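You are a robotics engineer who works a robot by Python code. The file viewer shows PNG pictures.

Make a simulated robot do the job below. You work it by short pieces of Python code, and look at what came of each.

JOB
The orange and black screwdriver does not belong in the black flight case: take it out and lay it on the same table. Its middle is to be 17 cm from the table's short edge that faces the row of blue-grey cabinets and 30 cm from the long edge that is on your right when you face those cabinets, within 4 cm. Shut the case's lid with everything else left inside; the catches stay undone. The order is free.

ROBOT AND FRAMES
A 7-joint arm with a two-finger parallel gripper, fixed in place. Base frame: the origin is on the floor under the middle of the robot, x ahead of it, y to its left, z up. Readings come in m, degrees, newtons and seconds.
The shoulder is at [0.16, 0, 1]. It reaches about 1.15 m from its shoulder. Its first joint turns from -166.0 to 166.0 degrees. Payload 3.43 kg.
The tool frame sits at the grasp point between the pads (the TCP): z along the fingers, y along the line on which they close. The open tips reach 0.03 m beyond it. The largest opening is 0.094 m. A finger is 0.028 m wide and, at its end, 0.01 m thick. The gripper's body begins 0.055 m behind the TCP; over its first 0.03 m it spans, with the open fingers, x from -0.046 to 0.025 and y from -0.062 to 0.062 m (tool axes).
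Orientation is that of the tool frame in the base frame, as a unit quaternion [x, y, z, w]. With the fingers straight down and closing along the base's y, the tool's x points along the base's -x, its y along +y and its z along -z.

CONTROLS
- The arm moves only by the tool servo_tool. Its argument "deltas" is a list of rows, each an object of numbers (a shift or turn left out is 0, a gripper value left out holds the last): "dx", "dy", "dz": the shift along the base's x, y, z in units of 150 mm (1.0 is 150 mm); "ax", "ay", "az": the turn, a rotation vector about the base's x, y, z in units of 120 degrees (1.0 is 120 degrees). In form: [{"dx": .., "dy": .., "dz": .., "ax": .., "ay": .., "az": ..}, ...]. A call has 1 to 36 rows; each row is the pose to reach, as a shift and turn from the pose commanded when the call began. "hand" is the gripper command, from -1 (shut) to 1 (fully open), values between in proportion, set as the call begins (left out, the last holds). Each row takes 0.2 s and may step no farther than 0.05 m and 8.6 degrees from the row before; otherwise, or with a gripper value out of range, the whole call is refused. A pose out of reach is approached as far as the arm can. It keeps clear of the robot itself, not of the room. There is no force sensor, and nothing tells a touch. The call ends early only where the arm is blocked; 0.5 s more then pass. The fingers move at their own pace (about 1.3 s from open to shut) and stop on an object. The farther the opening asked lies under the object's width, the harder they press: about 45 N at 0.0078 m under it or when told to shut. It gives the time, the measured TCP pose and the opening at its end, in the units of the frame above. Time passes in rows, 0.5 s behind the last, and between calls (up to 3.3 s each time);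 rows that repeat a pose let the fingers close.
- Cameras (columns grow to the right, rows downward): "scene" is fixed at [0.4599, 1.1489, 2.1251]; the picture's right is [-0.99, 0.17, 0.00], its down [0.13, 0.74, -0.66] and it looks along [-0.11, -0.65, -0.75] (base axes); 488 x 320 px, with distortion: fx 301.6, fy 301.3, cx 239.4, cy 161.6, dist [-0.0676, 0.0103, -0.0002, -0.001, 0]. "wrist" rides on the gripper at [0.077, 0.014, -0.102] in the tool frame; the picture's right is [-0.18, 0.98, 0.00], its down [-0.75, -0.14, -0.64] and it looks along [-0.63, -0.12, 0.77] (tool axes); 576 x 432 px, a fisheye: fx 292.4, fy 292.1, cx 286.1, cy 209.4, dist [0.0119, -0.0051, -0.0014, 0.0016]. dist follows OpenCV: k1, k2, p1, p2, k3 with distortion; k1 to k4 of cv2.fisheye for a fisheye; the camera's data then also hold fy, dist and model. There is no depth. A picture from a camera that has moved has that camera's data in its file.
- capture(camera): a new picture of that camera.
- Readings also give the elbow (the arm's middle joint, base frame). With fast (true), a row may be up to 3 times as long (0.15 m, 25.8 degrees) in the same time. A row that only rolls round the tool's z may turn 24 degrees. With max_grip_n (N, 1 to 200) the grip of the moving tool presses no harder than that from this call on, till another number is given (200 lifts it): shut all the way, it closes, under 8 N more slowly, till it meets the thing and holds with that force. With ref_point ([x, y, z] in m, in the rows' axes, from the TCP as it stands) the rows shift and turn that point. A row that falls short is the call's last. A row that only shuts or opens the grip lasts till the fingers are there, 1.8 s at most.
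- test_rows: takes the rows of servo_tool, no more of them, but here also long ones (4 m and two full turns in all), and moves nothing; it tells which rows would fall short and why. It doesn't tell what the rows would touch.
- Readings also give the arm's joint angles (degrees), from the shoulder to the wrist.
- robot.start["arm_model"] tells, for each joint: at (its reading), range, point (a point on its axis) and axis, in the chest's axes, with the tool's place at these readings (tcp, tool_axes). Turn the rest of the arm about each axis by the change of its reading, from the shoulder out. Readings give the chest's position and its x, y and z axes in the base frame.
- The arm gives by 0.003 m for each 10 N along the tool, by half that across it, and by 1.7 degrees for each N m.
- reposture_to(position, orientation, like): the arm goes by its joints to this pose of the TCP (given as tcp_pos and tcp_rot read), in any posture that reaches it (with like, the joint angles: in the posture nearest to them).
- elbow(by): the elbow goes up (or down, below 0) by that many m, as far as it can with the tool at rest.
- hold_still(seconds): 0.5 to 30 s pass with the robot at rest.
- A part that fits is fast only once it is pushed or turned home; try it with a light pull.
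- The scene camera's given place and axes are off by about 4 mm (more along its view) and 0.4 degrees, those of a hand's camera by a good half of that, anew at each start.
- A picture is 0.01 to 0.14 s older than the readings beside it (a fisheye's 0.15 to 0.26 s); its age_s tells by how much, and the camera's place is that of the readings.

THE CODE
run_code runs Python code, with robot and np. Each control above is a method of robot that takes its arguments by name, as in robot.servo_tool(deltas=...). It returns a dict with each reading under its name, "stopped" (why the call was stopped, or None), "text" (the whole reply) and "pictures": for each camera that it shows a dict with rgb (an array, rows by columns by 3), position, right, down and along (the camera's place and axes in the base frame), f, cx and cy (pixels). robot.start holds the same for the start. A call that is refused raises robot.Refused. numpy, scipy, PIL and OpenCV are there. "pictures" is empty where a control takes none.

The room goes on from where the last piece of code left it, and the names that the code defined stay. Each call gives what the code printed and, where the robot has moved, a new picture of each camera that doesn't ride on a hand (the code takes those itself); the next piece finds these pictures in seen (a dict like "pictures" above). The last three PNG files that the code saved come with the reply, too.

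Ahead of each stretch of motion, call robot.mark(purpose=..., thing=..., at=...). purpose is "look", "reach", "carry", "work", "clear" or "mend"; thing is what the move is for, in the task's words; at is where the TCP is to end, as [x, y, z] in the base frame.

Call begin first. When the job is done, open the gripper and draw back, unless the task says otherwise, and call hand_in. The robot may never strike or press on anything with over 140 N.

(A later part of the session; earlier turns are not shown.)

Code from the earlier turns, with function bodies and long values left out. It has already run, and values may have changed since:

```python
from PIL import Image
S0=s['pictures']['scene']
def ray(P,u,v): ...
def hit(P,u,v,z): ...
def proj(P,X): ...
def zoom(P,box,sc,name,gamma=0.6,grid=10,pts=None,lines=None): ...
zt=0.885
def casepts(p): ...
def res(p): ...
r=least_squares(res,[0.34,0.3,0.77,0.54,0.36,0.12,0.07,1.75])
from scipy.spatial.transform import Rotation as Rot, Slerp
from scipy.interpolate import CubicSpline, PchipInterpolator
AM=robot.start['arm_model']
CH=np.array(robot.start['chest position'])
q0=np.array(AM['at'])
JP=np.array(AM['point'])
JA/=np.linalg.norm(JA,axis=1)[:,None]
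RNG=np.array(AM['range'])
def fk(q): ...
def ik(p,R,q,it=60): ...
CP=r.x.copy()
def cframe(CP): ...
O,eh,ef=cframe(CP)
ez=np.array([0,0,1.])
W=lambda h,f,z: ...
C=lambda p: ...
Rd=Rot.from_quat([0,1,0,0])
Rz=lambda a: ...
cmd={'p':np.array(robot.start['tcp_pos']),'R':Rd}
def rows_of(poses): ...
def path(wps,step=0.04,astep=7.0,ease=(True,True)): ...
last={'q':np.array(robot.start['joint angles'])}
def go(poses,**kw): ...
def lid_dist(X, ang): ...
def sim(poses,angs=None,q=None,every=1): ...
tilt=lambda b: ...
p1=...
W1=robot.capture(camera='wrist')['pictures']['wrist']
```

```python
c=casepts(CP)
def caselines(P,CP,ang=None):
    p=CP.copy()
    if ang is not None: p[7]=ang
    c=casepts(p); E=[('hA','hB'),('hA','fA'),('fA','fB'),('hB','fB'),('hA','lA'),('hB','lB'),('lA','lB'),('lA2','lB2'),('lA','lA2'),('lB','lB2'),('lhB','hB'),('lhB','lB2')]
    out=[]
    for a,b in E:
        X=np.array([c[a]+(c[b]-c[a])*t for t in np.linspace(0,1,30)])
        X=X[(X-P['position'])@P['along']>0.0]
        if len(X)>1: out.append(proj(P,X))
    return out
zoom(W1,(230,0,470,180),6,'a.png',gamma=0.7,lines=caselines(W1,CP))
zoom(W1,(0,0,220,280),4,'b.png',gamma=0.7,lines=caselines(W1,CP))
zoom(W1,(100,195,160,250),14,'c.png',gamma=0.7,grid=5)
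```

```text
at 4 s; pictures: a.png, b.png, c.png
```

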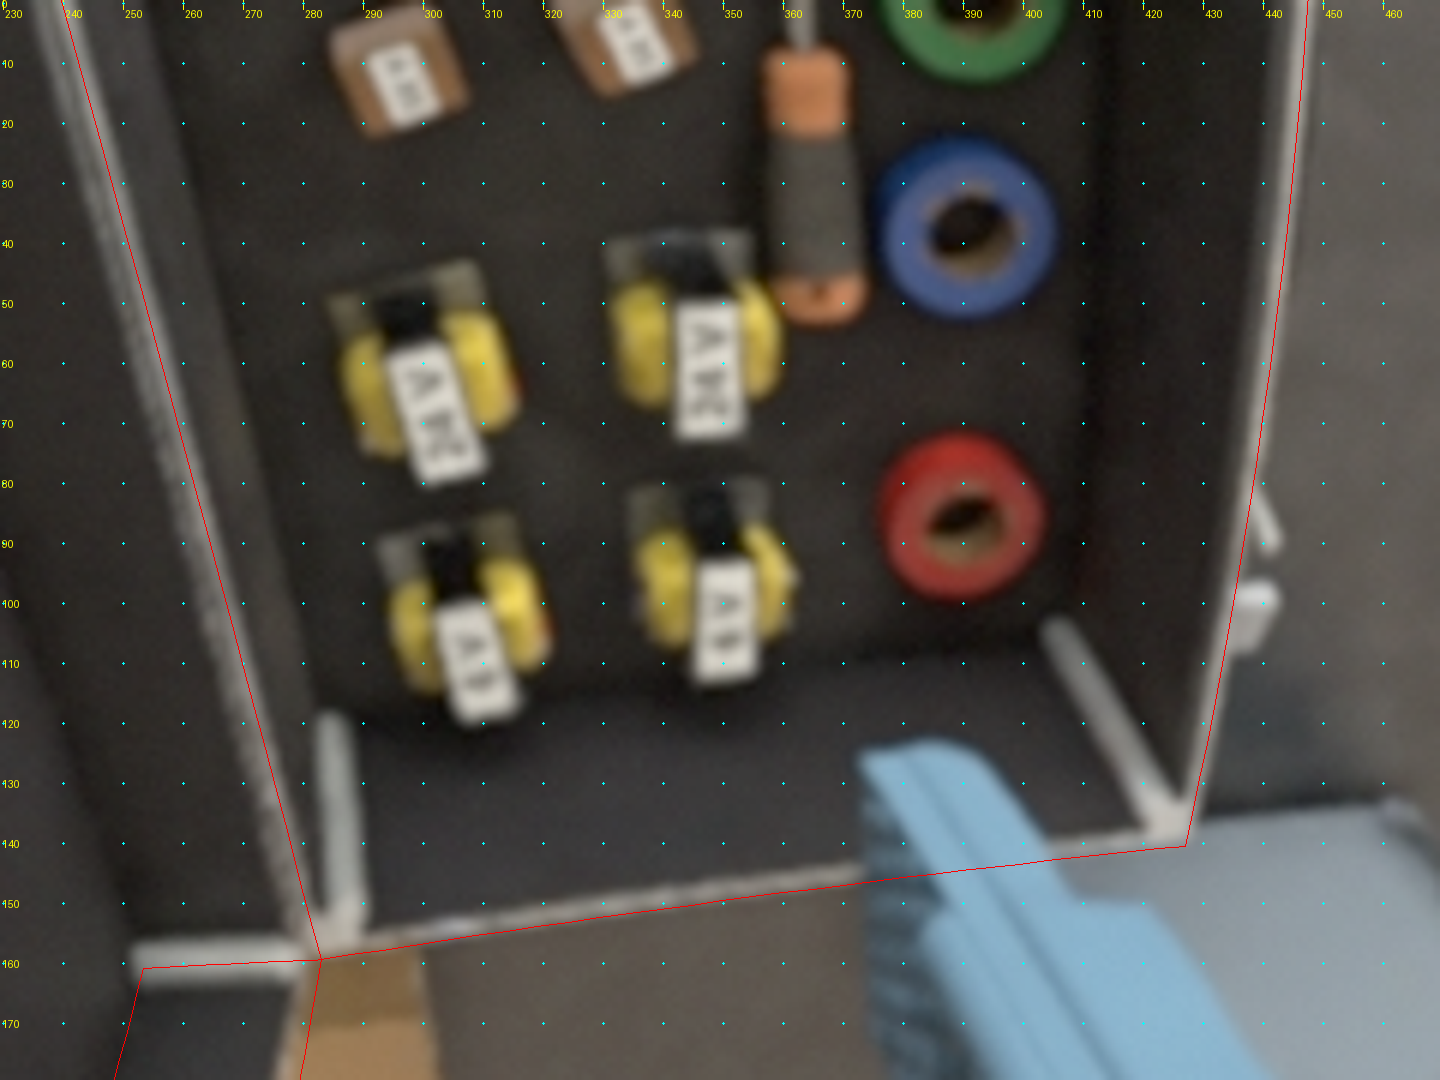

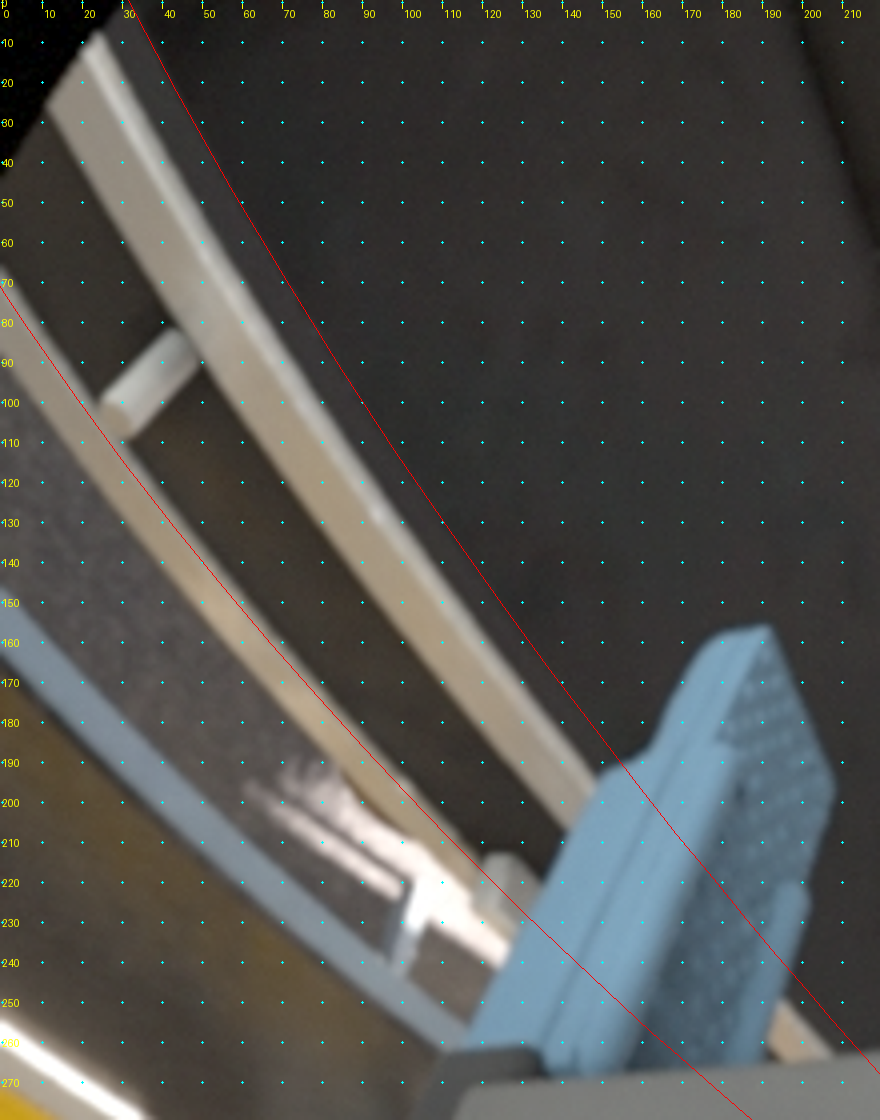

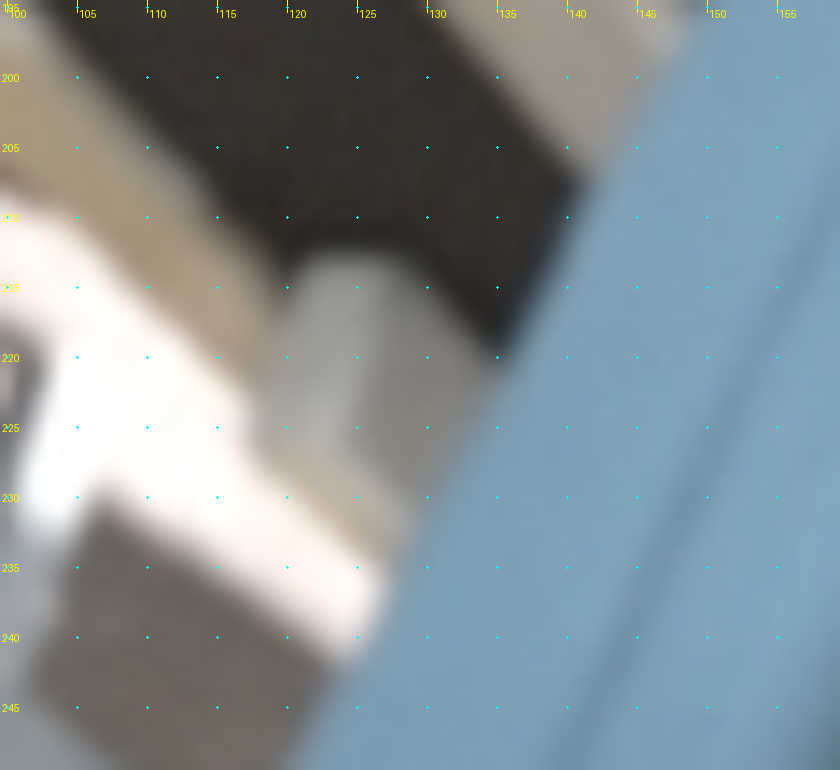

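```python
def tri(obs):
    A=np.zeros((3,3)); b=np.zeros(3)
    for P,(u,v) in obs:
        d=ray(P,u,v); M=np.eye(3)-np.outer(d,d); A+=M; b+=M@P['position']
    X=np.linalg.solve(A,b)
    return X,[ (proj(P,X)[0]-np.array(uv)).round(1).tolist() for P,uv in obs]
M={'red':((229,311),(390.5,87)),'blue':((248.5,282),(391,38.5)),'t24a':((200.8,255.5),(302.3,68)),'t24b':((221.3,269),(348,61)),'t6a':((183,278),(309,109.5)),'t6b':((203.7,292.5),(350,103)),'r1':((221.8,234.3),(296.7,13.3)),'r2':((236.7,243),(335,6)),'hole':((233.8,274.8),(366,48.3)),'neck':((247.3,259),(363.5,8)),'pin':((199.3,122.3),(28,104)),'tabA':((167,145.5),(120.5,226.5)),'cornB':((151.5,273.5),(286,155.5))}
for k,(a,b) in M.items():
    X,e=tri([(S0,a),(W1,b)]); print(k,X,C(X),e)
zoom(S0,(140,105,225,170),14,'a.png',gamma=0.7,grid=5)
zoom(S0,(205,230,285,300),14,'b.png',gamma=0.6,grid=5)
```

```text
red [0.4453 0.8407 0.921 ] [0.4377 0.2939 0.921 ] [[0.3, 0.0], [-0.3, 0.2]]
blue [0.3527 0.7452 0.9191] [0.3047 0.2917 0.9191] [[0.3, -0.0], [-0.4, 0.3]]
t24a [0.5267 0.6191 0.9547] [0.3387 0.0795 0.9547] [[0.4, 0.1], [-0.7, 0.5]]
t24b [0.4525 0.6889 0.9558] [0.3355 0.1813 0.9558] [[0.2, 0.0], [-0.4, 0.3]]
t6a [0.6052 0.6999 0.9561] [0.4514 0.0812 0.9561] [[-0.1, -0.0], [0.1, -0.1]]
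t6b [0.5315 0.7684 0.9575] [0.4476 0.1818 0.9575] [[-0.2, -0.0], [0.2, -0.2]]
r1 [0.4306 0.5361 0.9508] [0.2121 0.0887 0.9508] [[0.2, 0.0], [-0.3, 0.2]]
r2 [0.3736 0.5868 0.951 ] [0.2076 0.1648 0.951 ] [[0.3, 0.0], [-0.6, 0.4]]
hole [0.407  0.7112 0.9319] [0.3191 0.2292 0.9319] [[0.1, -0.0], [-0.1, 0.1]]
neck [0.3401 0.6483 0.9149] [0.2274 0.232  0.9149] [[0.1, -0.0], [-0.2, 0.1]]
pin [0.4656 0.3101 1.4007] [ 0.0771 -0.096   1.4007] [[-0.6, -1.4], [6.8, -3.7]]
tabA [0.5844 0.403  1.3967] [ 0.2268 -0.1142  1.3967] [[-1.0, -1.7], [5.3, -3.8]]
cornB [0.7067 0.6962 1.0338] [0.5206 0.0069 1.0338] [[0.6, 0.3], [-0.8, 0.6]]
at 4 s; pictures: a.png, b.png
```

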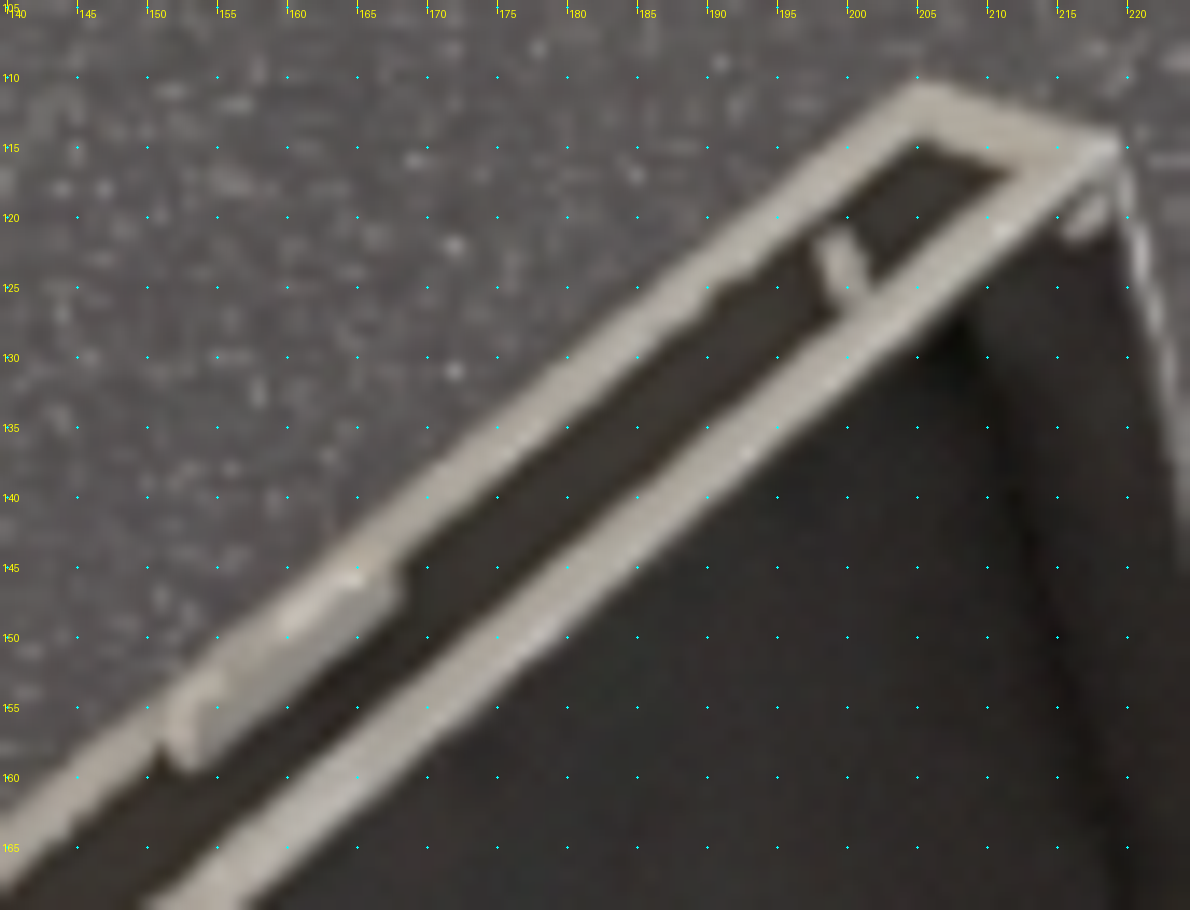

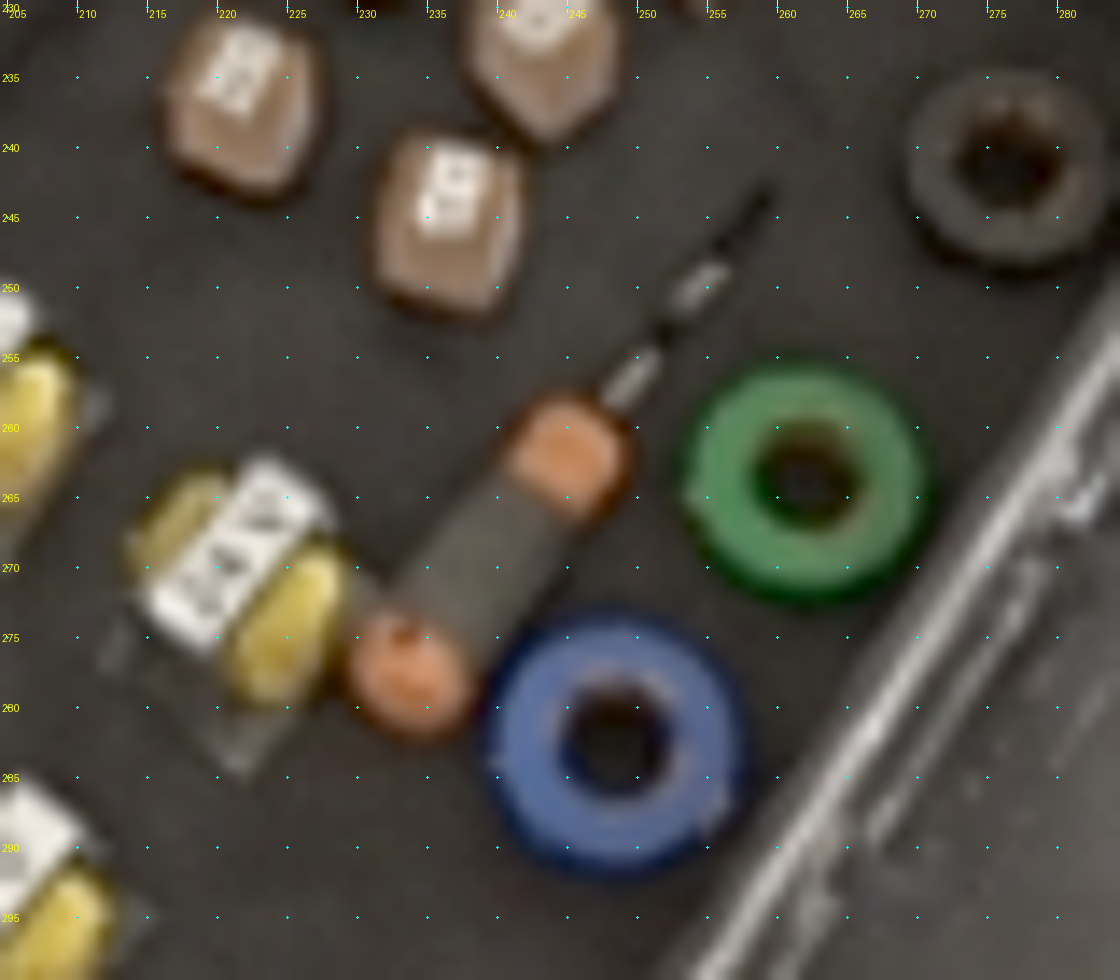

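```python
Rg=Rz(45)*Rd
p2=path([(W(0.215,0.19,1.28),tilt(5)*Rg),(W(0.255,0.231,1.07),Rg)])
q=sim(p2,every=2)
o=go(p2,hand=0.2)
W2=robot.capture(camera='wrist')['pictures']['wrist']
Image.fromarray(W2['rgb']).resize((1440,1080),Image.LANCZOS).save('w2.png')
```

```text
0 [0.144 0.069 1.457] [-35.   4.  33.  71.  -7.  93.  22.] e0.0000 elb [0.2  0.06 1.5 ] lid d [0.299 0.23  0.132]
2 [0.166 0.11  1.414] [-39.   8.  35.  72. -10.  91.  27.] e0.0000 elb [0.23 0.08 1.49] lid d [0.267 0.202 0.165]
4 [0.19  0.154 1.356] [-43.  13.  37.  74. -13.  88.  33.] e0.0000 elb [0.25 0.12 1.48] lid d [0.225 0.169 0.199]
6 [0.212 0.187 1.29 ] [-46.  19.  37.  76. -14.  84.  37.] e0.0000 elb [0.27 0.16 1.46] lid d [0.181 0.133 0.221]
8 [0.231 0.207 1.219] [-48.  23.  36.  79. -16.  79.  39.] e0.0000 elb [0.29 0.19 1.45] lid d [0.142 0.098 0.229]
10 [0.246 0.222 1.145] [-49.  28.  35.  82. -17.  74.  41.] e0.0000 elb [0.31 0.22 1.43] lid d [0.103 0.07  0.232]
12 [0.254 0.23  1.083] [-50.  32.  35.  85. -19.  69.  43.] e0.0000 elb [0.33 0.24 1.41] lid d [0.073 0.052 0.231]
13 [0.255 0.231 1.07 ] [-50.  32.  34.  86. -19.  68.  43.] e0.0000 elb [0.33 0.24 1.4 ] lid d [0.068 0.05  0.231]
t: 7.5
tcp_pos: [0.358, 0.6658, 1.0717]
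tcp_rot: [-0.381, 0.924, -0.002, 0.003]
gripper_width: 0.056
joint angles: [-51.5, 31.5, 32.8, 85.7, -18.0, 68.0, 42.3]
elbow: [0.3238, 0.2449, 1.4071]
joints allow a turn about the tool's z of: [150.0, -240.0]
chest position: [0.1579, -0.0012, 0.9994]
chest axes: [[1.0, 0.0, 0.0012], [0.0, 1.0, 0.0003], [-0.0012, -0.0003, 1.0]]
err [-0.0024 -0.0013  0.0017] [-0.08 -0.41 -0.18] case coords [0.2524 0.2318 1.0717]
at 8 s; pictures: scene, w2.png
```

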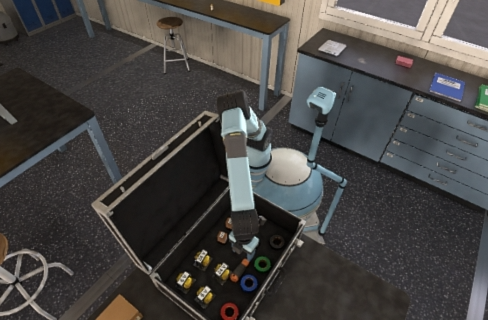

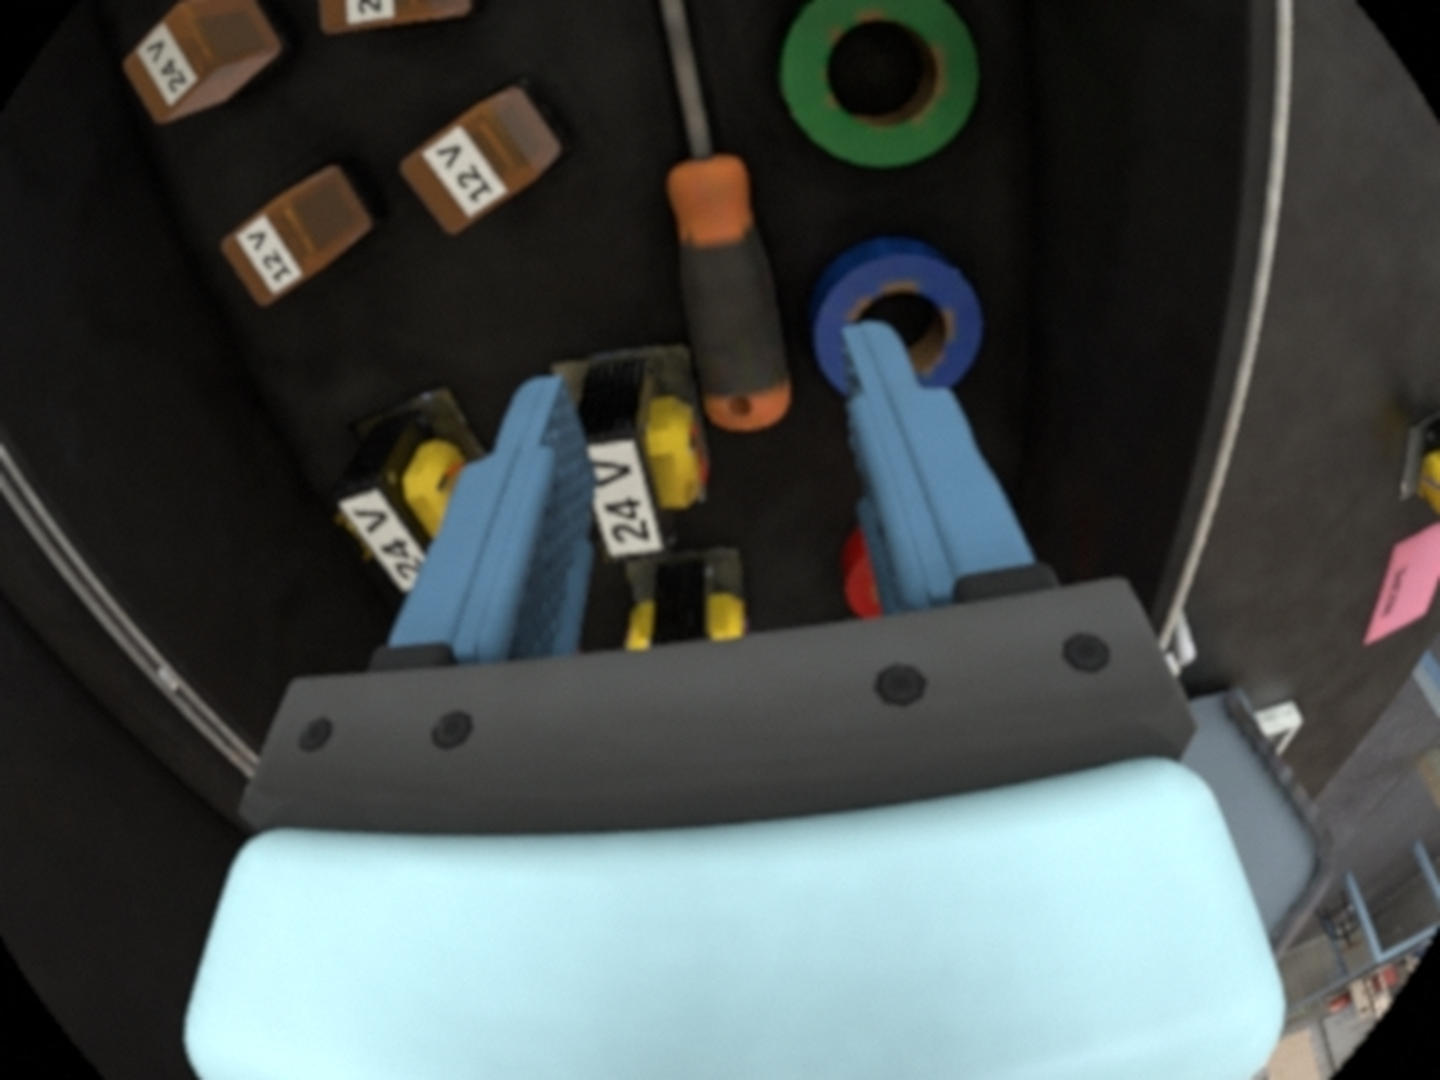

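```python
S2=robot.capture(camera='scene')['pictures']['scene']
zoom(S2,(170,70,290,200),8,'a.png',gamma=0.7,grid=10)
A=S0['rgb'].astype(float); B=S2['rgb'].astype(float)
Image.fromarray(np.clip(np.abs(A-B)*3,0,255).astype(np.uint8)).resize((1464,960),Image.NEAREST).save('b.png')
x,Rx,P,Ax=fk(last['q']); print(x); print([C(p).round(3).tolist() for p in P]); print(C(casepts(CP)['lA']))
print({k:v for k,v in W2.items() if k!='rgb'})
```

```text
[0.3587 0.666  1.074 ]
[[-0.358, -0.1, 0.84], [-0.358, -0.1, 1.0], [-0.28, -0.091, 1.128], [-0.072, -0.044, 1.406], [0.046, 0.045, 1.391], [0.252, 0.232, 1.279], [0.253, 0.232, 1.209]]
[ 0.     -0.059   1.3941]
{'position': array([0.2933, 0.6213, 1.1732]), 'right': array([-0.5638,  0.8259, -0.0029]), 'down': array([0.6292, 0.4319, 0.6462]), 'along': array([ 0.535 ,  0.3625, -0.7631]), 'f': 292.4, 'cx': 286.1, 'cy': 209.4, 'fy': 292.1, 'dist': array([ 0.0119, -0.0051, -0.0014,  0.0016]), 'model': 'fisheye', 'age_s': 0.215}
at 8 s; pictures: a.png, b.png
```

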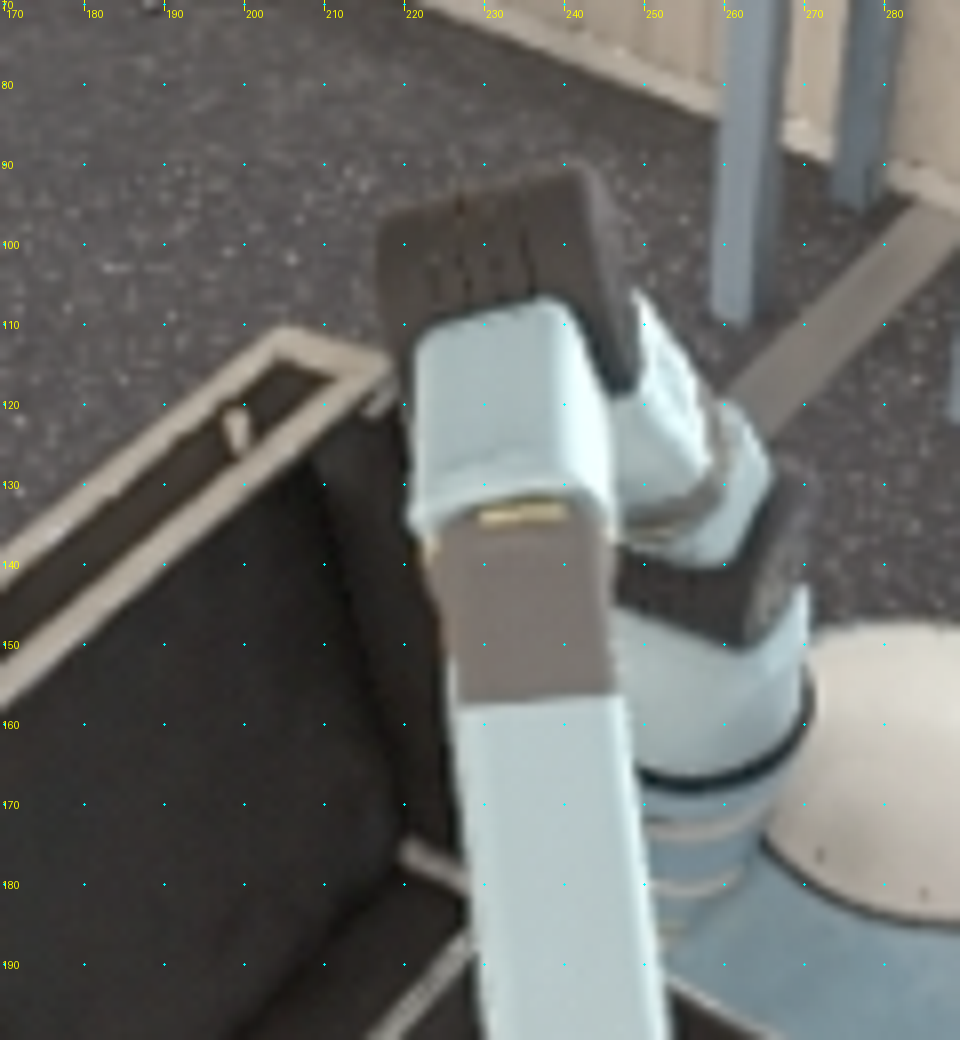

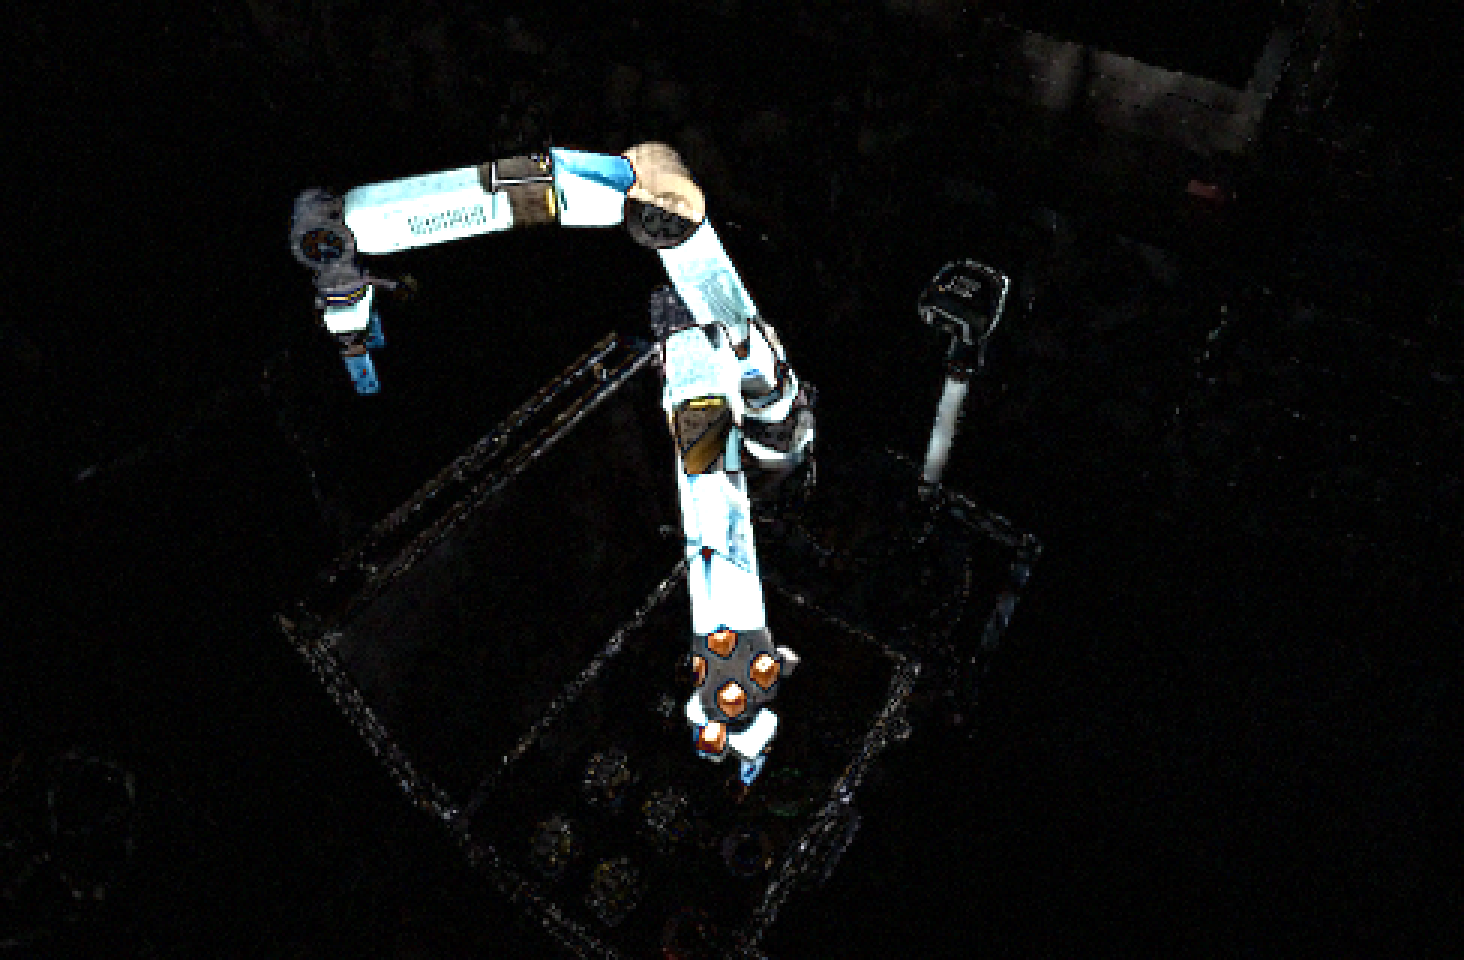

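```python
def swivel(q,dpsi):
    x,Rx,P,A=fk(q); q=np.array(q,float); n=int(abs(dpsi)//1)+1
    for _ in range(n):
        x1,R1,P,A=fk(q); J=np.vstack([np.cross(A,x1-P).T,A.T]); N=np.linalg.svd(J)[2][-1]
        ax=(P[5]-P[1]); ax/=np.linalg.norm(ax); t=np.cross(ax,P[3]-P[1]); rr=np.linalg.norm(t); t/=rr
        v=sum(np.cross(A[i],P[3]-P[i])*N[i] for i in range(3))@t/rr
        q=q+N/v*dpsi/n; q,e=ik(x,Rx,q)
    return q
for d in (0,-5,-10,-13,-16,-20,-25,-30):
    qq=swivel(last['q'],d); x,Rx,P,A=fk(qq)
    print('swivel',d,qq.round(0),'elbow',P[3].round(3),C(P[3]).round(3))
    sim([(W(0.255,0.231,z),Rg) for z in (1.07,1.0,0.935)],q=qq)
```

```text
swivel 0 [-52.  32.  33.  86. -18.  68.  42.] elbow [0.323 0.242 1.406] [-0.072 -0.044  1.406]
0 [0.255 0.231 1.07 ] [-51.  32.  33.  86. -18.  68.  42.] e0.0000 elb [0.33 0.24 1.4 ] lid d [0.071 0.054 0.231]
1 [0.255 0.231 1.   ] [-52.  35.  31.  90. -20.  61.  44.] e0.0000 elb [0.34 0.26 1.39] lid d [0.051 0.043 0.231]
2 [0.255 0.231 0.935] [-53.  39.  30.  93. -22.  54.  46.] e0.0000 elb [0.35 0.29 1.37] lid d [0.033 0.033 0.231]
swivel -5 [-57.  30.  24.  86. -13.  67.  39.] elbow [0.3   0.247 1.412] [-0.085 -0.024  1.412]
0 [0.255 0.231 1.07 ] [-57.  30.  24.  86. -13.  67.  38.] e0.0000 elb [0.3  0.25 1.41] lid d [0.091 0.077 0.231]
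1 [0.255 0.231 1.   ] [-57.  34.  23.  90. -15.  59.  40.] e0.0000 elb [0.31 0.27 1.39] lid d [0.073 0.068 0.231]
2 [0.255 0.231 0.935] [-58.  37.  22.  93. -16.  53.  41.] e0.0000 elb [0.32 0.29 1.37] lid d [0.06  0.06  0.231]
swivel -10 [-63.  29.  15.  86.  -8.  66.  35.] elbow [0.276 0.252 1.417] [-0.098 -0.003  1.417]
0 [0.255 0.231 1.07 ] [-63.  29.  15.  86.  -8.  66.  34.] e0.0000 elb [0.28 0.25 1.41] lid d [0.113 0.099 0.231]
1 [0.255 0.231 1.   ] [-63.  32.  15.  90.  -9.  59.  35.] e0.0000 elb [0.29 0.27 1.4 ] lid d [0.098 0.093 0.231]
2 [0.255 0.231 0.935] [-64.  36.  14.  93. -10.  52.  36.] e0.0000 elb [0.3  0.3  1.38] lid d [0.087 0.087 0.231]
swivel -13 [-67.  28.   9.  86.  -5.  66.  32.] elbow [0.261 0.256 1.418] [-0.106  0.01   1.418]
0 [0.255 0.231 1.07 ] [-67.  29.   9.  86.  -5.  66.  32.] e0.0000 elb [0.26 0.26 1.42] lid d [0.126 0.113 0.231]
1 [0.255 0.231 1.   ] [-67.  32.   9.  90.  -6.  58.  33.] e0.0000 elb [0.27 0.28 1.4 ] lid d [0.114 0.108 0.231]
2 [0.255 0.231 0.935] [-67.  36.   9.  93.  -6.  52.  33.] e0.0000 elb [0.28 0.3  1.38] lid d [0.104 0.103 0.231]
swivel -16 [-71.  28.   4.  86.  -2.  66.  30.] elbow [0.247 0.26  1.419] [-0.113  0.023  1.419]
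0 [0.255 0.231 1.07 ] [-71.  29.   4.  86.  -2.  66.  30.] e0.0000 elb [0.25 0.26 1.42] lid d [0.14  0.127 0.231]
1 [0.255 0.231 1.   ] [-71.  32.   4.  90.  -2.  58.  30.] e0.0000 elb [0.26 0.28 1.4 ] lid d [0.129 0.123 0.231]
2 [0.255 0.231 0.935] [-71.  36.   3.  93.  -2.  52.  30.] e0.0000 elb [0.26 0.31 1.38] lid d [0.121 0.12  0.231]
swivel -20 [-76.  28.  -4.  86.   2.  66.  27.] elbow [0.228 0.265 1.419] [-0.123  0.04   1.419]
0 [0.255 0.231 1.07 ] [-76.  29.  -4.  86.   2.  66.  27.] e0.0000 elb [0.23 0.27 1.42] lid d [0.158 0.144 0.231]
1 [0.255 0.231 1.   ] [-76.  32.  -4.  90.   3.  58.  26.] e0.0000 elb [0.24 0.29 1.4 ] lid d [0.15  0.143 0.231]
2 [0.255 0.231 0.935] [-76.  36.  -4.  93.   3.  52.  26.] e0.0000 elb [0.24 0.31 1.38] lid d [0.143 0.141 0.231]
swivel -25 [-83.  29. -14.  86.   7.  66.  23.] elbow [0.204 0.273 1.417] [-0.134  0.063  1.417]
0 [0.255 0.231 1.07 ] [-83.  29. -14.  86.   7.  66.  23.] e0.0000 elb [0.21 0.28 1.42] lid d [0.181 0.166 0.231]
1 [0.255 0.231 1.   ] [-83.  32. -13.  90.   8.  59.  22.] e0.0000 elb [0.21 0.3  1.4 ] lid d [0.175 0.167 0.231]
2 [0.255 0.231 0.935] [-82.  36. -13.  93.   9.  52.  21.] e0.0000 elb [0.21 0.32 1.38] lid d [0.168 0.167 0.231]
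swivel -30 [-89.  30. -23.  86.  12.  67.  19.] elbow [0.181 0.282 1.413] [-0.145  0.085  1.413]
0 [0.255 0.231 1.07 ] [-89.  30. -23.  86.  12.  67.  19.] e0.0000 elb [0.18 0.28 1.41] lid d [0.203 0.187 0.231]
1 [0.255 0.231 1.   ] [-89.  33. -22.  90.  14.  59.  18.] e0.0000 elb [0.18 0.31 1.39] lid d [0.197 0.189 0.231]
2 [0.255 0.231 0.935] [-88.  37. -21.  93.  16.  53.  16.] e0.0000 elb [0.19 0.33 1.37] lid d [0.191 0.191 0.231]
at 8 s; pictures: none, as the robot has not moved
```

```python
robot.mark(purpose='mend',thing='elbow off the flight case lid',at=[float(v) for v in cmd['p']])
o=robot.elbow(by=0.02); print(o['text']); last['q']=np.array(o['joint angles'])
print(np.array(o['tcp_pos'])-cmd['p'])
sim([(W(0.255,0.231,z),Rg) for z in (1.07,1.0,0.935)])
W3=robot.capture(camera='wrist')['pictures']['wrist']
S3=robot.capture(camera='scene')['pictures']['scene']
B=S3['rgb'].astype(float); A=S0['rgb'].astype(float)
Image.fromarray(np.clip(np.abs(A-B)*3,0,255).astype(np.uint8)).resize((1464,960),Image.NEAREST).save('b.png')
zoom(W3,(150,0,420,230),5,'a.png',gamma=0.6)
```

```text
t: 8.3
tcp_pos: [0.3606, 0.666, 1.0706]
tcp_rot: [-0.381, 0.924, -0.001, 0.0]
gripper_width: 0.056
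joint angles: [-54.9, 30.6, 27.4, 85.7, -14.9, 67.4, 39.9]
elbow: [0.3108, 0.2433, 1.4085]
chest position: [0.1602, -0.0005, 0.9984]
chest axes: [[1.0, 0.0, -0.0005], [0.0, 1.0, -0.0001], [0.0005, 0.0001, 1.0]]
[ 0.0002 -0.0011  0.0006]
0 [0.255 0.231 1.07 ] [-55.  31.  27.  86. -15.  67.  40.] e0.0000 elb [0.31 0.25 1.41] lid d [0.084 0.068 0.231]
1 [0.255 0.231 1.   ] [-55.  34.  26.  90. -17.  60.  41.] e0.0000 elb [0.32 0.27 1.39] lid d [0.065 0.059 0.231]
2 [0.255 0.231 0.935] [-56.  38.  25.  93. -19.  53.  43.] e0.0000 elb [0.33 0.29 1.37] lid d [0.05  0.05  0.231]
at 8 s; pictures: scene, b.png, a.png
```

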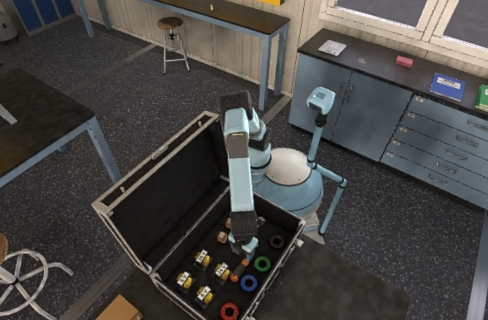

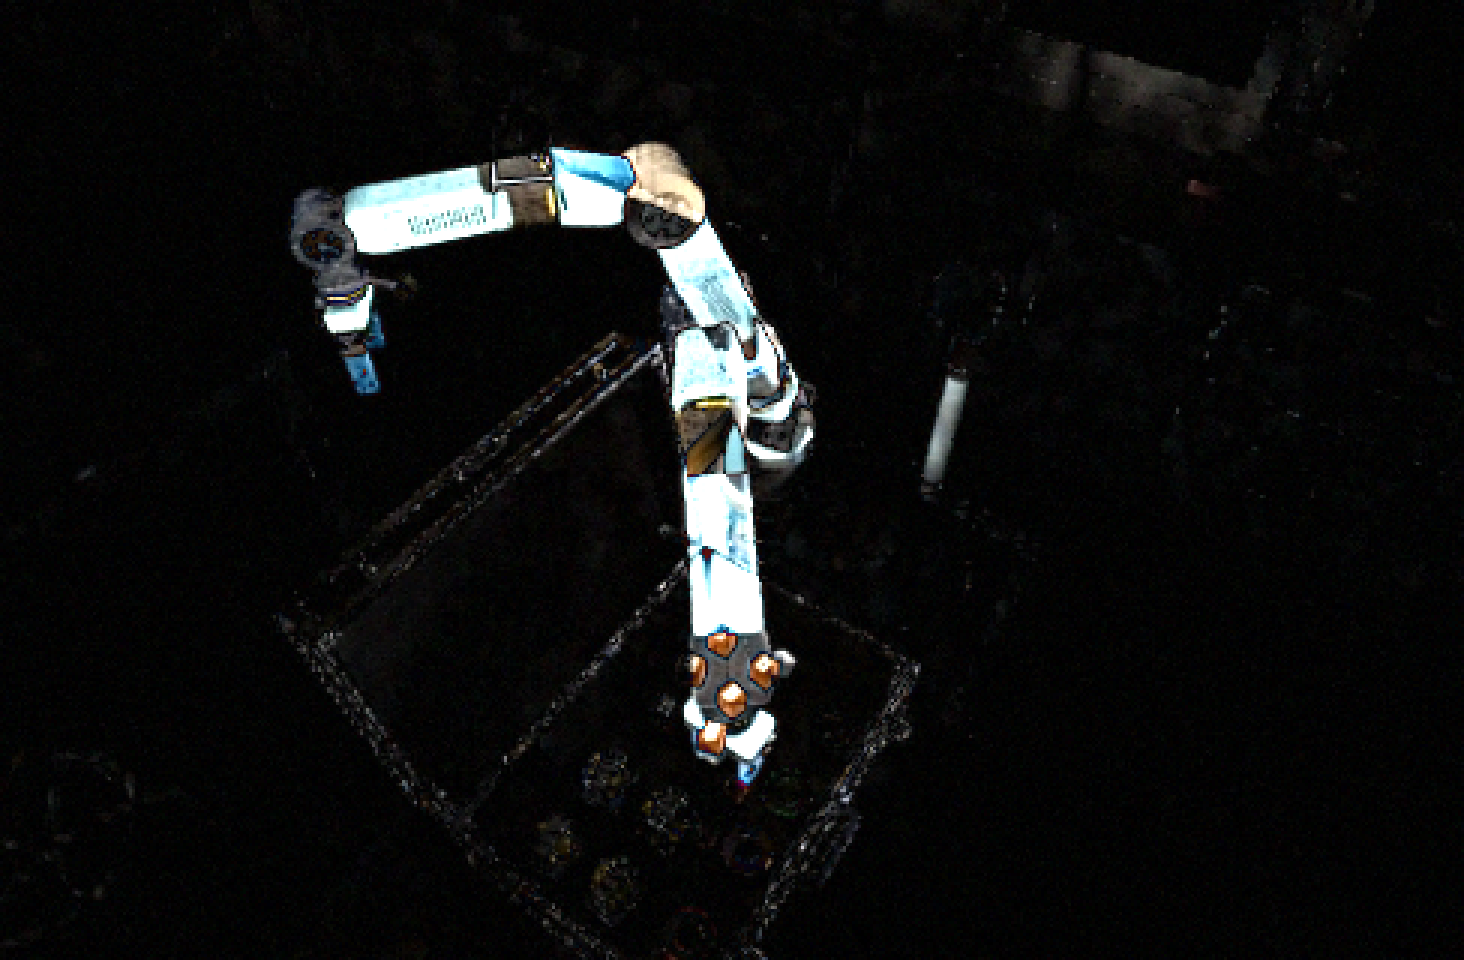

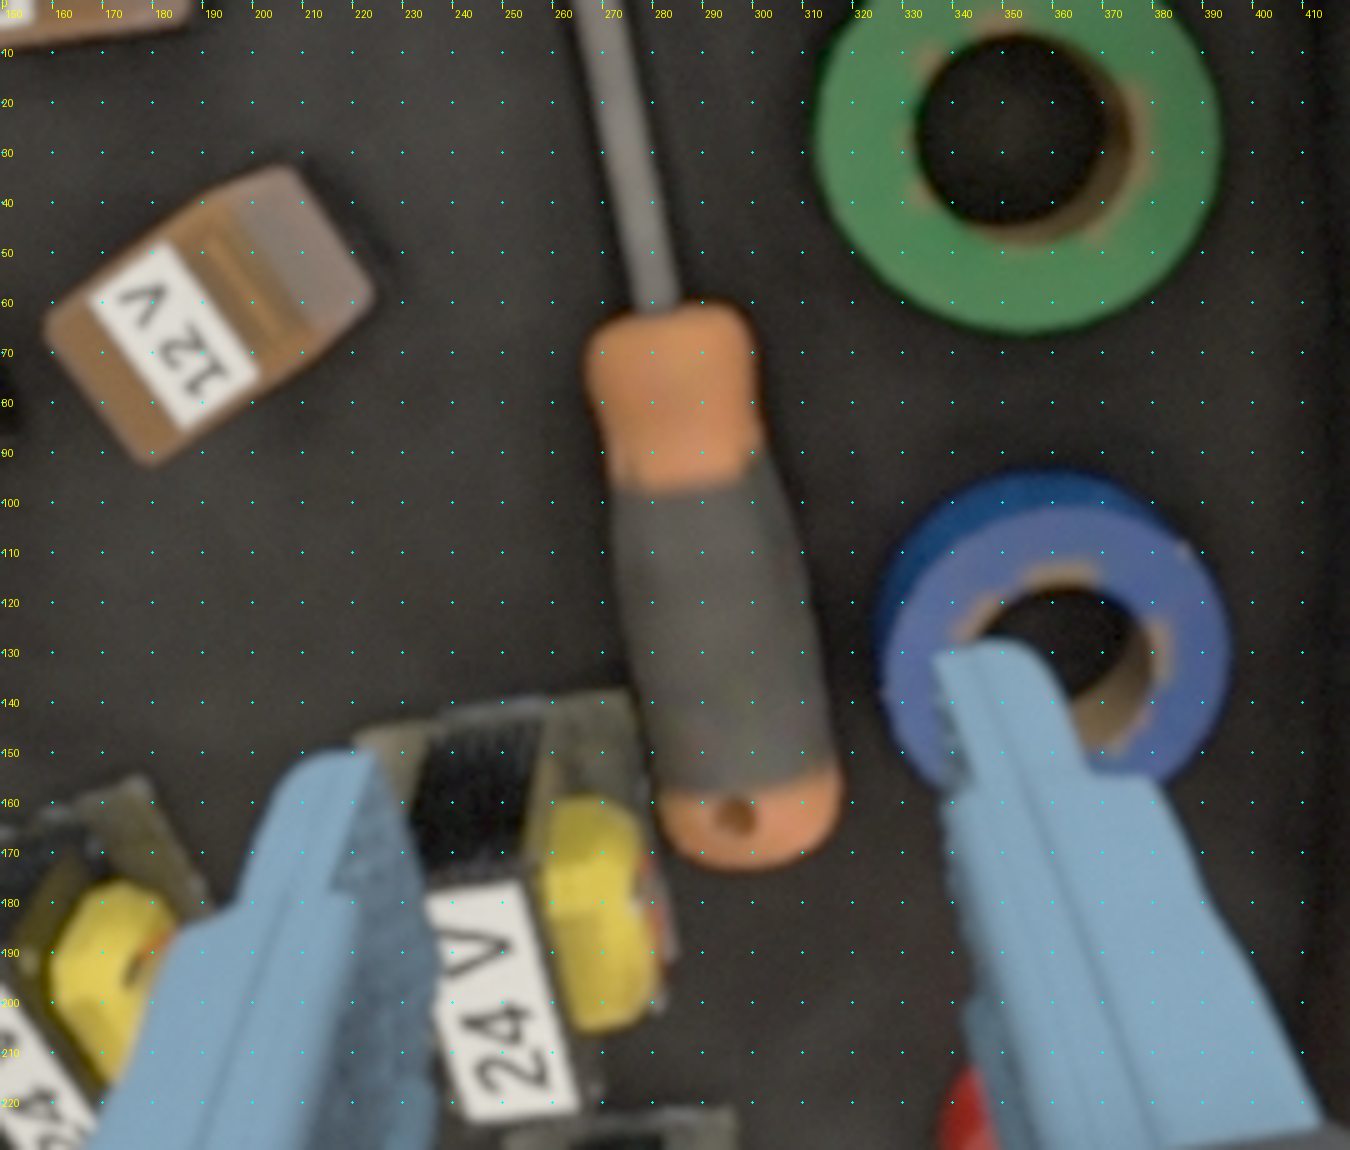

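```python
M={'blue':((248.5,282),(391,38.5),(361.5,135)),'r2':((236.7,243),(335,6),(184,66.5)),'hole':((233.8,274.8),(366,48.3),(296.5,163)),'neck':((247.3,259),(363.5,8),(281,61.5)),'t24b':((221.3,269),(348,61),(249.5,200)),'green':((262.3,263.6),None,(354,26.5))}
for k,(a,b,c_) in M.items():
    X,e=tri([(S0,a),(W3,c_)]); print(k,'S/W3',C(X),e)
    if b: X,e=tri([(W1,b),(W3,c_)]); print(k,'W1/W3',C(X),e)
print('handle edges')
for uv in [(266.5,72),(300.5,68),(271.5,96),(303.5,91),(273,120),(311.5,116),(281,159),(318,155),(299,173.5),(269.5,0)]: print(uv,C(hit(W3,*uv,0.915)))
print('tapes')
for uv in [(312.5,28),(354,66),(394,28),(326,138),(362,101),(395.5,130)]: print(uv,C(hit(W3,*uv,0.919)))
print('blue bottom',[C(hit(W3,359,93.5,z)) for z in (0.895,0.9,0.905)])
print('transf',C(hit(W3,274.5,138,0.902)),C(hit(W3,221,147,0.902)),'relay',C(hit(W3,224.5,58,0.905)),C(hit(W3,179.5,92.5,0.95)))
print('tip',C(hit(S0,259.5,243,0.912)))
qq=swivel(last['q'],-21); print(qq)
for t in np.linspace(0,1,6):
    x,Rx,P,A=fk(last['q']+(qq-last['q'])*t); print(C(x),C(P[3]))
```

```text
blue S/W3 [0.306  0.2912 0.9212] [[0.0, 0.0], [-0.1, 0.1]]
blue W1/W3 [0.2995 0.2887 0.932 ] [[0.2, 0.4], [-0.6, -0.9]]
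r2 S/W3 [0.2061 0.1599 0.9472] [[-0.4, -0.5], [3.3, -0.5]]
r2 W1/W3 [0.2033 0.1639 0.9643] [[-0.0, 0.2], [0.0, -0.4]]
hole S/W3 [0.3195 0.2273 0.932 ] [[-0.4, -0.2], [1.5, -0.6]]
hole W1/W3 [0.3139 0.2266 0.9426] [[-0.0, -0.1], [0.1, 0.2]]
neck S/W3 [0.2266 0.2299 0.9113] [[-0.2, -0.1], [1.0, -0.5]]
neck W1/W3 [0.2242 0.2297 0.9251] [[-0.0, 0.1], [0.0, -0.1]]
t24b S/W3 [0.3362 0.1793 0.9569] [[-0.3, -0.2], [1.4, -0.4]]
t24b W1/W3 [0.3304 0.1804 0.965 ] [[-0.0, 0.0], [0.0, -0.0]]
green S/W3 [0.2059 0.2943 0.9113] [[0.4, -0.0], [-1.4, 1.3]]
handle edges
(266.5, 72) [0.2331 0.215  0.915 ]
(300.5, 68) [0.235  0.2445 0.915 ]
(271.5, 96) [0.256  0.2146 0.915 ]
(303.5, 91) [0.2565 0.2435 0.915 ]
(273, 120) [0.2795 0.211  0.915 ]
(311.5, 116) [0.2819 0.2469 0.915 ]
(281, 159) [0.3225 0.21   0.915 ]
(318, 155) [0.3246 0.2473 0.915 ]
(299, 173.5) [0.343 0.225 0.915]
(269.5, 0) [0.1714 0.2305 0.915 ]
tapes
(312.5, 28) [0.2012 0.26   0.919 ]
(354, 66) [0.2389 0.2902 0.919 ]
(394, 28) [0.2079 0.3286 0.919 ]
(326, 138) [0.305  0.2572 0.919 ]
(362, 101) [0.2724 0.2944 0.919 ]
(395.5, 130) [0.3061 0.3262 0.919 ]
blue bottom [array([0.2731, 0.2969, 0.895 ]), array([0.2714, 0.2959, 0.9   ]), array([0.2697, 0.295 , 0.905 ])]
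transf [0.3043 0.2067 0.902 ] [0.3029 0.1497 0.902 ] relay [0.2135 0.1801 0.905 ] [0.2248 0.1476 0.95  ]
tip [0.1361 0.2332 0.912 ]
[-81.911   28.7929 -12.3209  85.7043   6.2327  66.2572  23.6441]
[0.2533 0.2308 1.0725] [-0.0794 -0.0309  1.4098]
[0.2523 0.2313 1.0634] [-0.0862 -0.0104  1.4104]
[0.2518 0.2314 1.0589] [-0.0949  0.009   1.4114]
[0.2519 0.2312 1.059 ] [-0.1054  0.0272  1.4128]
[0.2525 0.2309 1.0635] [-0.1177  0.0439  1.4146]
[0.2533 0.2308 1.0725] [-0.1314  0.0592  1.4167]
at 8 s; pictures: none, as the robot has not moved
```

```python
pt=W(0.256,0.229,1.02); Rt=Rz(44.3)*Rd
qt,e=ik(pt,Rt.as_matrix(),qq); print(qt,e)
for t in np.linspace(0,1,9):
    x,Rx,P,A=fk(last['q']+(qt-last['q'])*t)
    link=lambda a,b:[a+(b-a)*s for s in np.linspace(0,1,12)]
    print(C(x),C(P[3]),lid_dist(link(P[1],P[3])+link(P[3],P[4])+link(P[4],P[5]),CP[7]).min().round(3))
q=sim([(W(0.256,0.229,z),Rt) for z in (1.0,0.96,0.93,1.0,1.1)],q=qt)
```

```text
[-81.4656  31.1945 -12.0386  88.9645   7.164   60.6108  23.3016] 1.584390945984113e-08
[0.2533 0.2308 1.0725] [-0.0794 -0.0309  1.4098] 0.07
[0.2525 0.232  1.0599] [-0.0812 -0.0177  1.4086] 0.081
[0.2519 0.2326 1.0489] [-0.0839 -0.0047  1.4076] 0.092
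[0.2516 0.2328 1.0396] [-0.0874  0.0081  1.4067] 0.103
[0.2517 0.2326 1.032 ] [-0.0917  0.0207  1.406 ] 0.115
[0.2522 0.2321 1.0263] [-0.0967  0.033   1.4055] 0.127
[0.2531 0.2312 1.0223] [-0.1026  0.045   1.4051] 0.139
[0.2544 0.2302 1.0202] [-0.1091  0.0566  1.4048] 0.15
[0.256 0.229 1.02 ] [-0.1164  0.0679  1.4048] 0.162
0 [0.256 0.229 1.   ] [-81.  32. -12.  90.   7.  59.  23.] e0.0000 elb [0.21 0.3  1.4 ] lid d [0.171 0.162 0.229]
1 [0.256 0.229 0.96 ] [-81.  34. -12.  92.   8.  54.  23.] e0.0000 elb [0.22 0.31 1.39] lid d [0.167 0.162 0.229]
2 [0.256 0.229 0.93 ] [-81.  36. -11.  93.   8.  51.  22.] e0.0000 elb [0.22 0.32 1.38] lid d [0.163 0.162 0.229]
3 [0.256 0.229 1.   ] [-81.  32. -12.  90.   7.  59.  23.] e0.0000 elb [0.21 0.3  1.4 ] lid d [0.171 0.162 0.229]
4 [0.256 0.229 1.1  ] [-82.  28. -13.  83.   6.  69.  24.] e0.0000 elb [0.21 0.27 1.42] lid d [0.179 0.162 0.232]
at 8 s; pictures: none, as the robot has not moved
```

```python
robot.mark(purpose='mend',thing='elbow clear of the lid, above the screwdriver',at=[float(v) for v in pt])
o=robot.reposture_to(position=[float(v) for v in pt],orientation=[float(v) for v in Rt.as_quat()],like=[float(v) for v in qt])
print(o['text']); last['q']=np.array(o['joint angles']); cmd['p']=pt; cmd['R']=Rt
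print(np.array(o['tcp_pos'])-cmd['p'],C(np.array(o['tcp_pos'])))
W4=robot.capture(camera='wrist')['pictures']['wrist']
zoom(W4,(150,0,450,260),4,'a.png',gamma=0.6)
```

```text
t: 11.1
tcp_pos: [0.3627, 0.6674, 1.0212]
tcp_rot: [-0.378, 0.926, -0.001, 0.0]
gripper_width: 0.056
joint angles: [-80.2, 31.0, -10.1, 88.8, 5.8, 60.8, 24.2]
elbow: [0.2179, 0.287, 1.4037]
chest position: [0.16, -0.0005, 0.9984]
chest axes: [[1.0, 0.0, -0.0004], [0.0, 1.0, -0.0001], [0.0004, 0.0001, 1.0]]
[0.0002 0.001  0.0012] [0.2568 0.2296 1.0212]
at 11 s; pictures: scene, a.png
```

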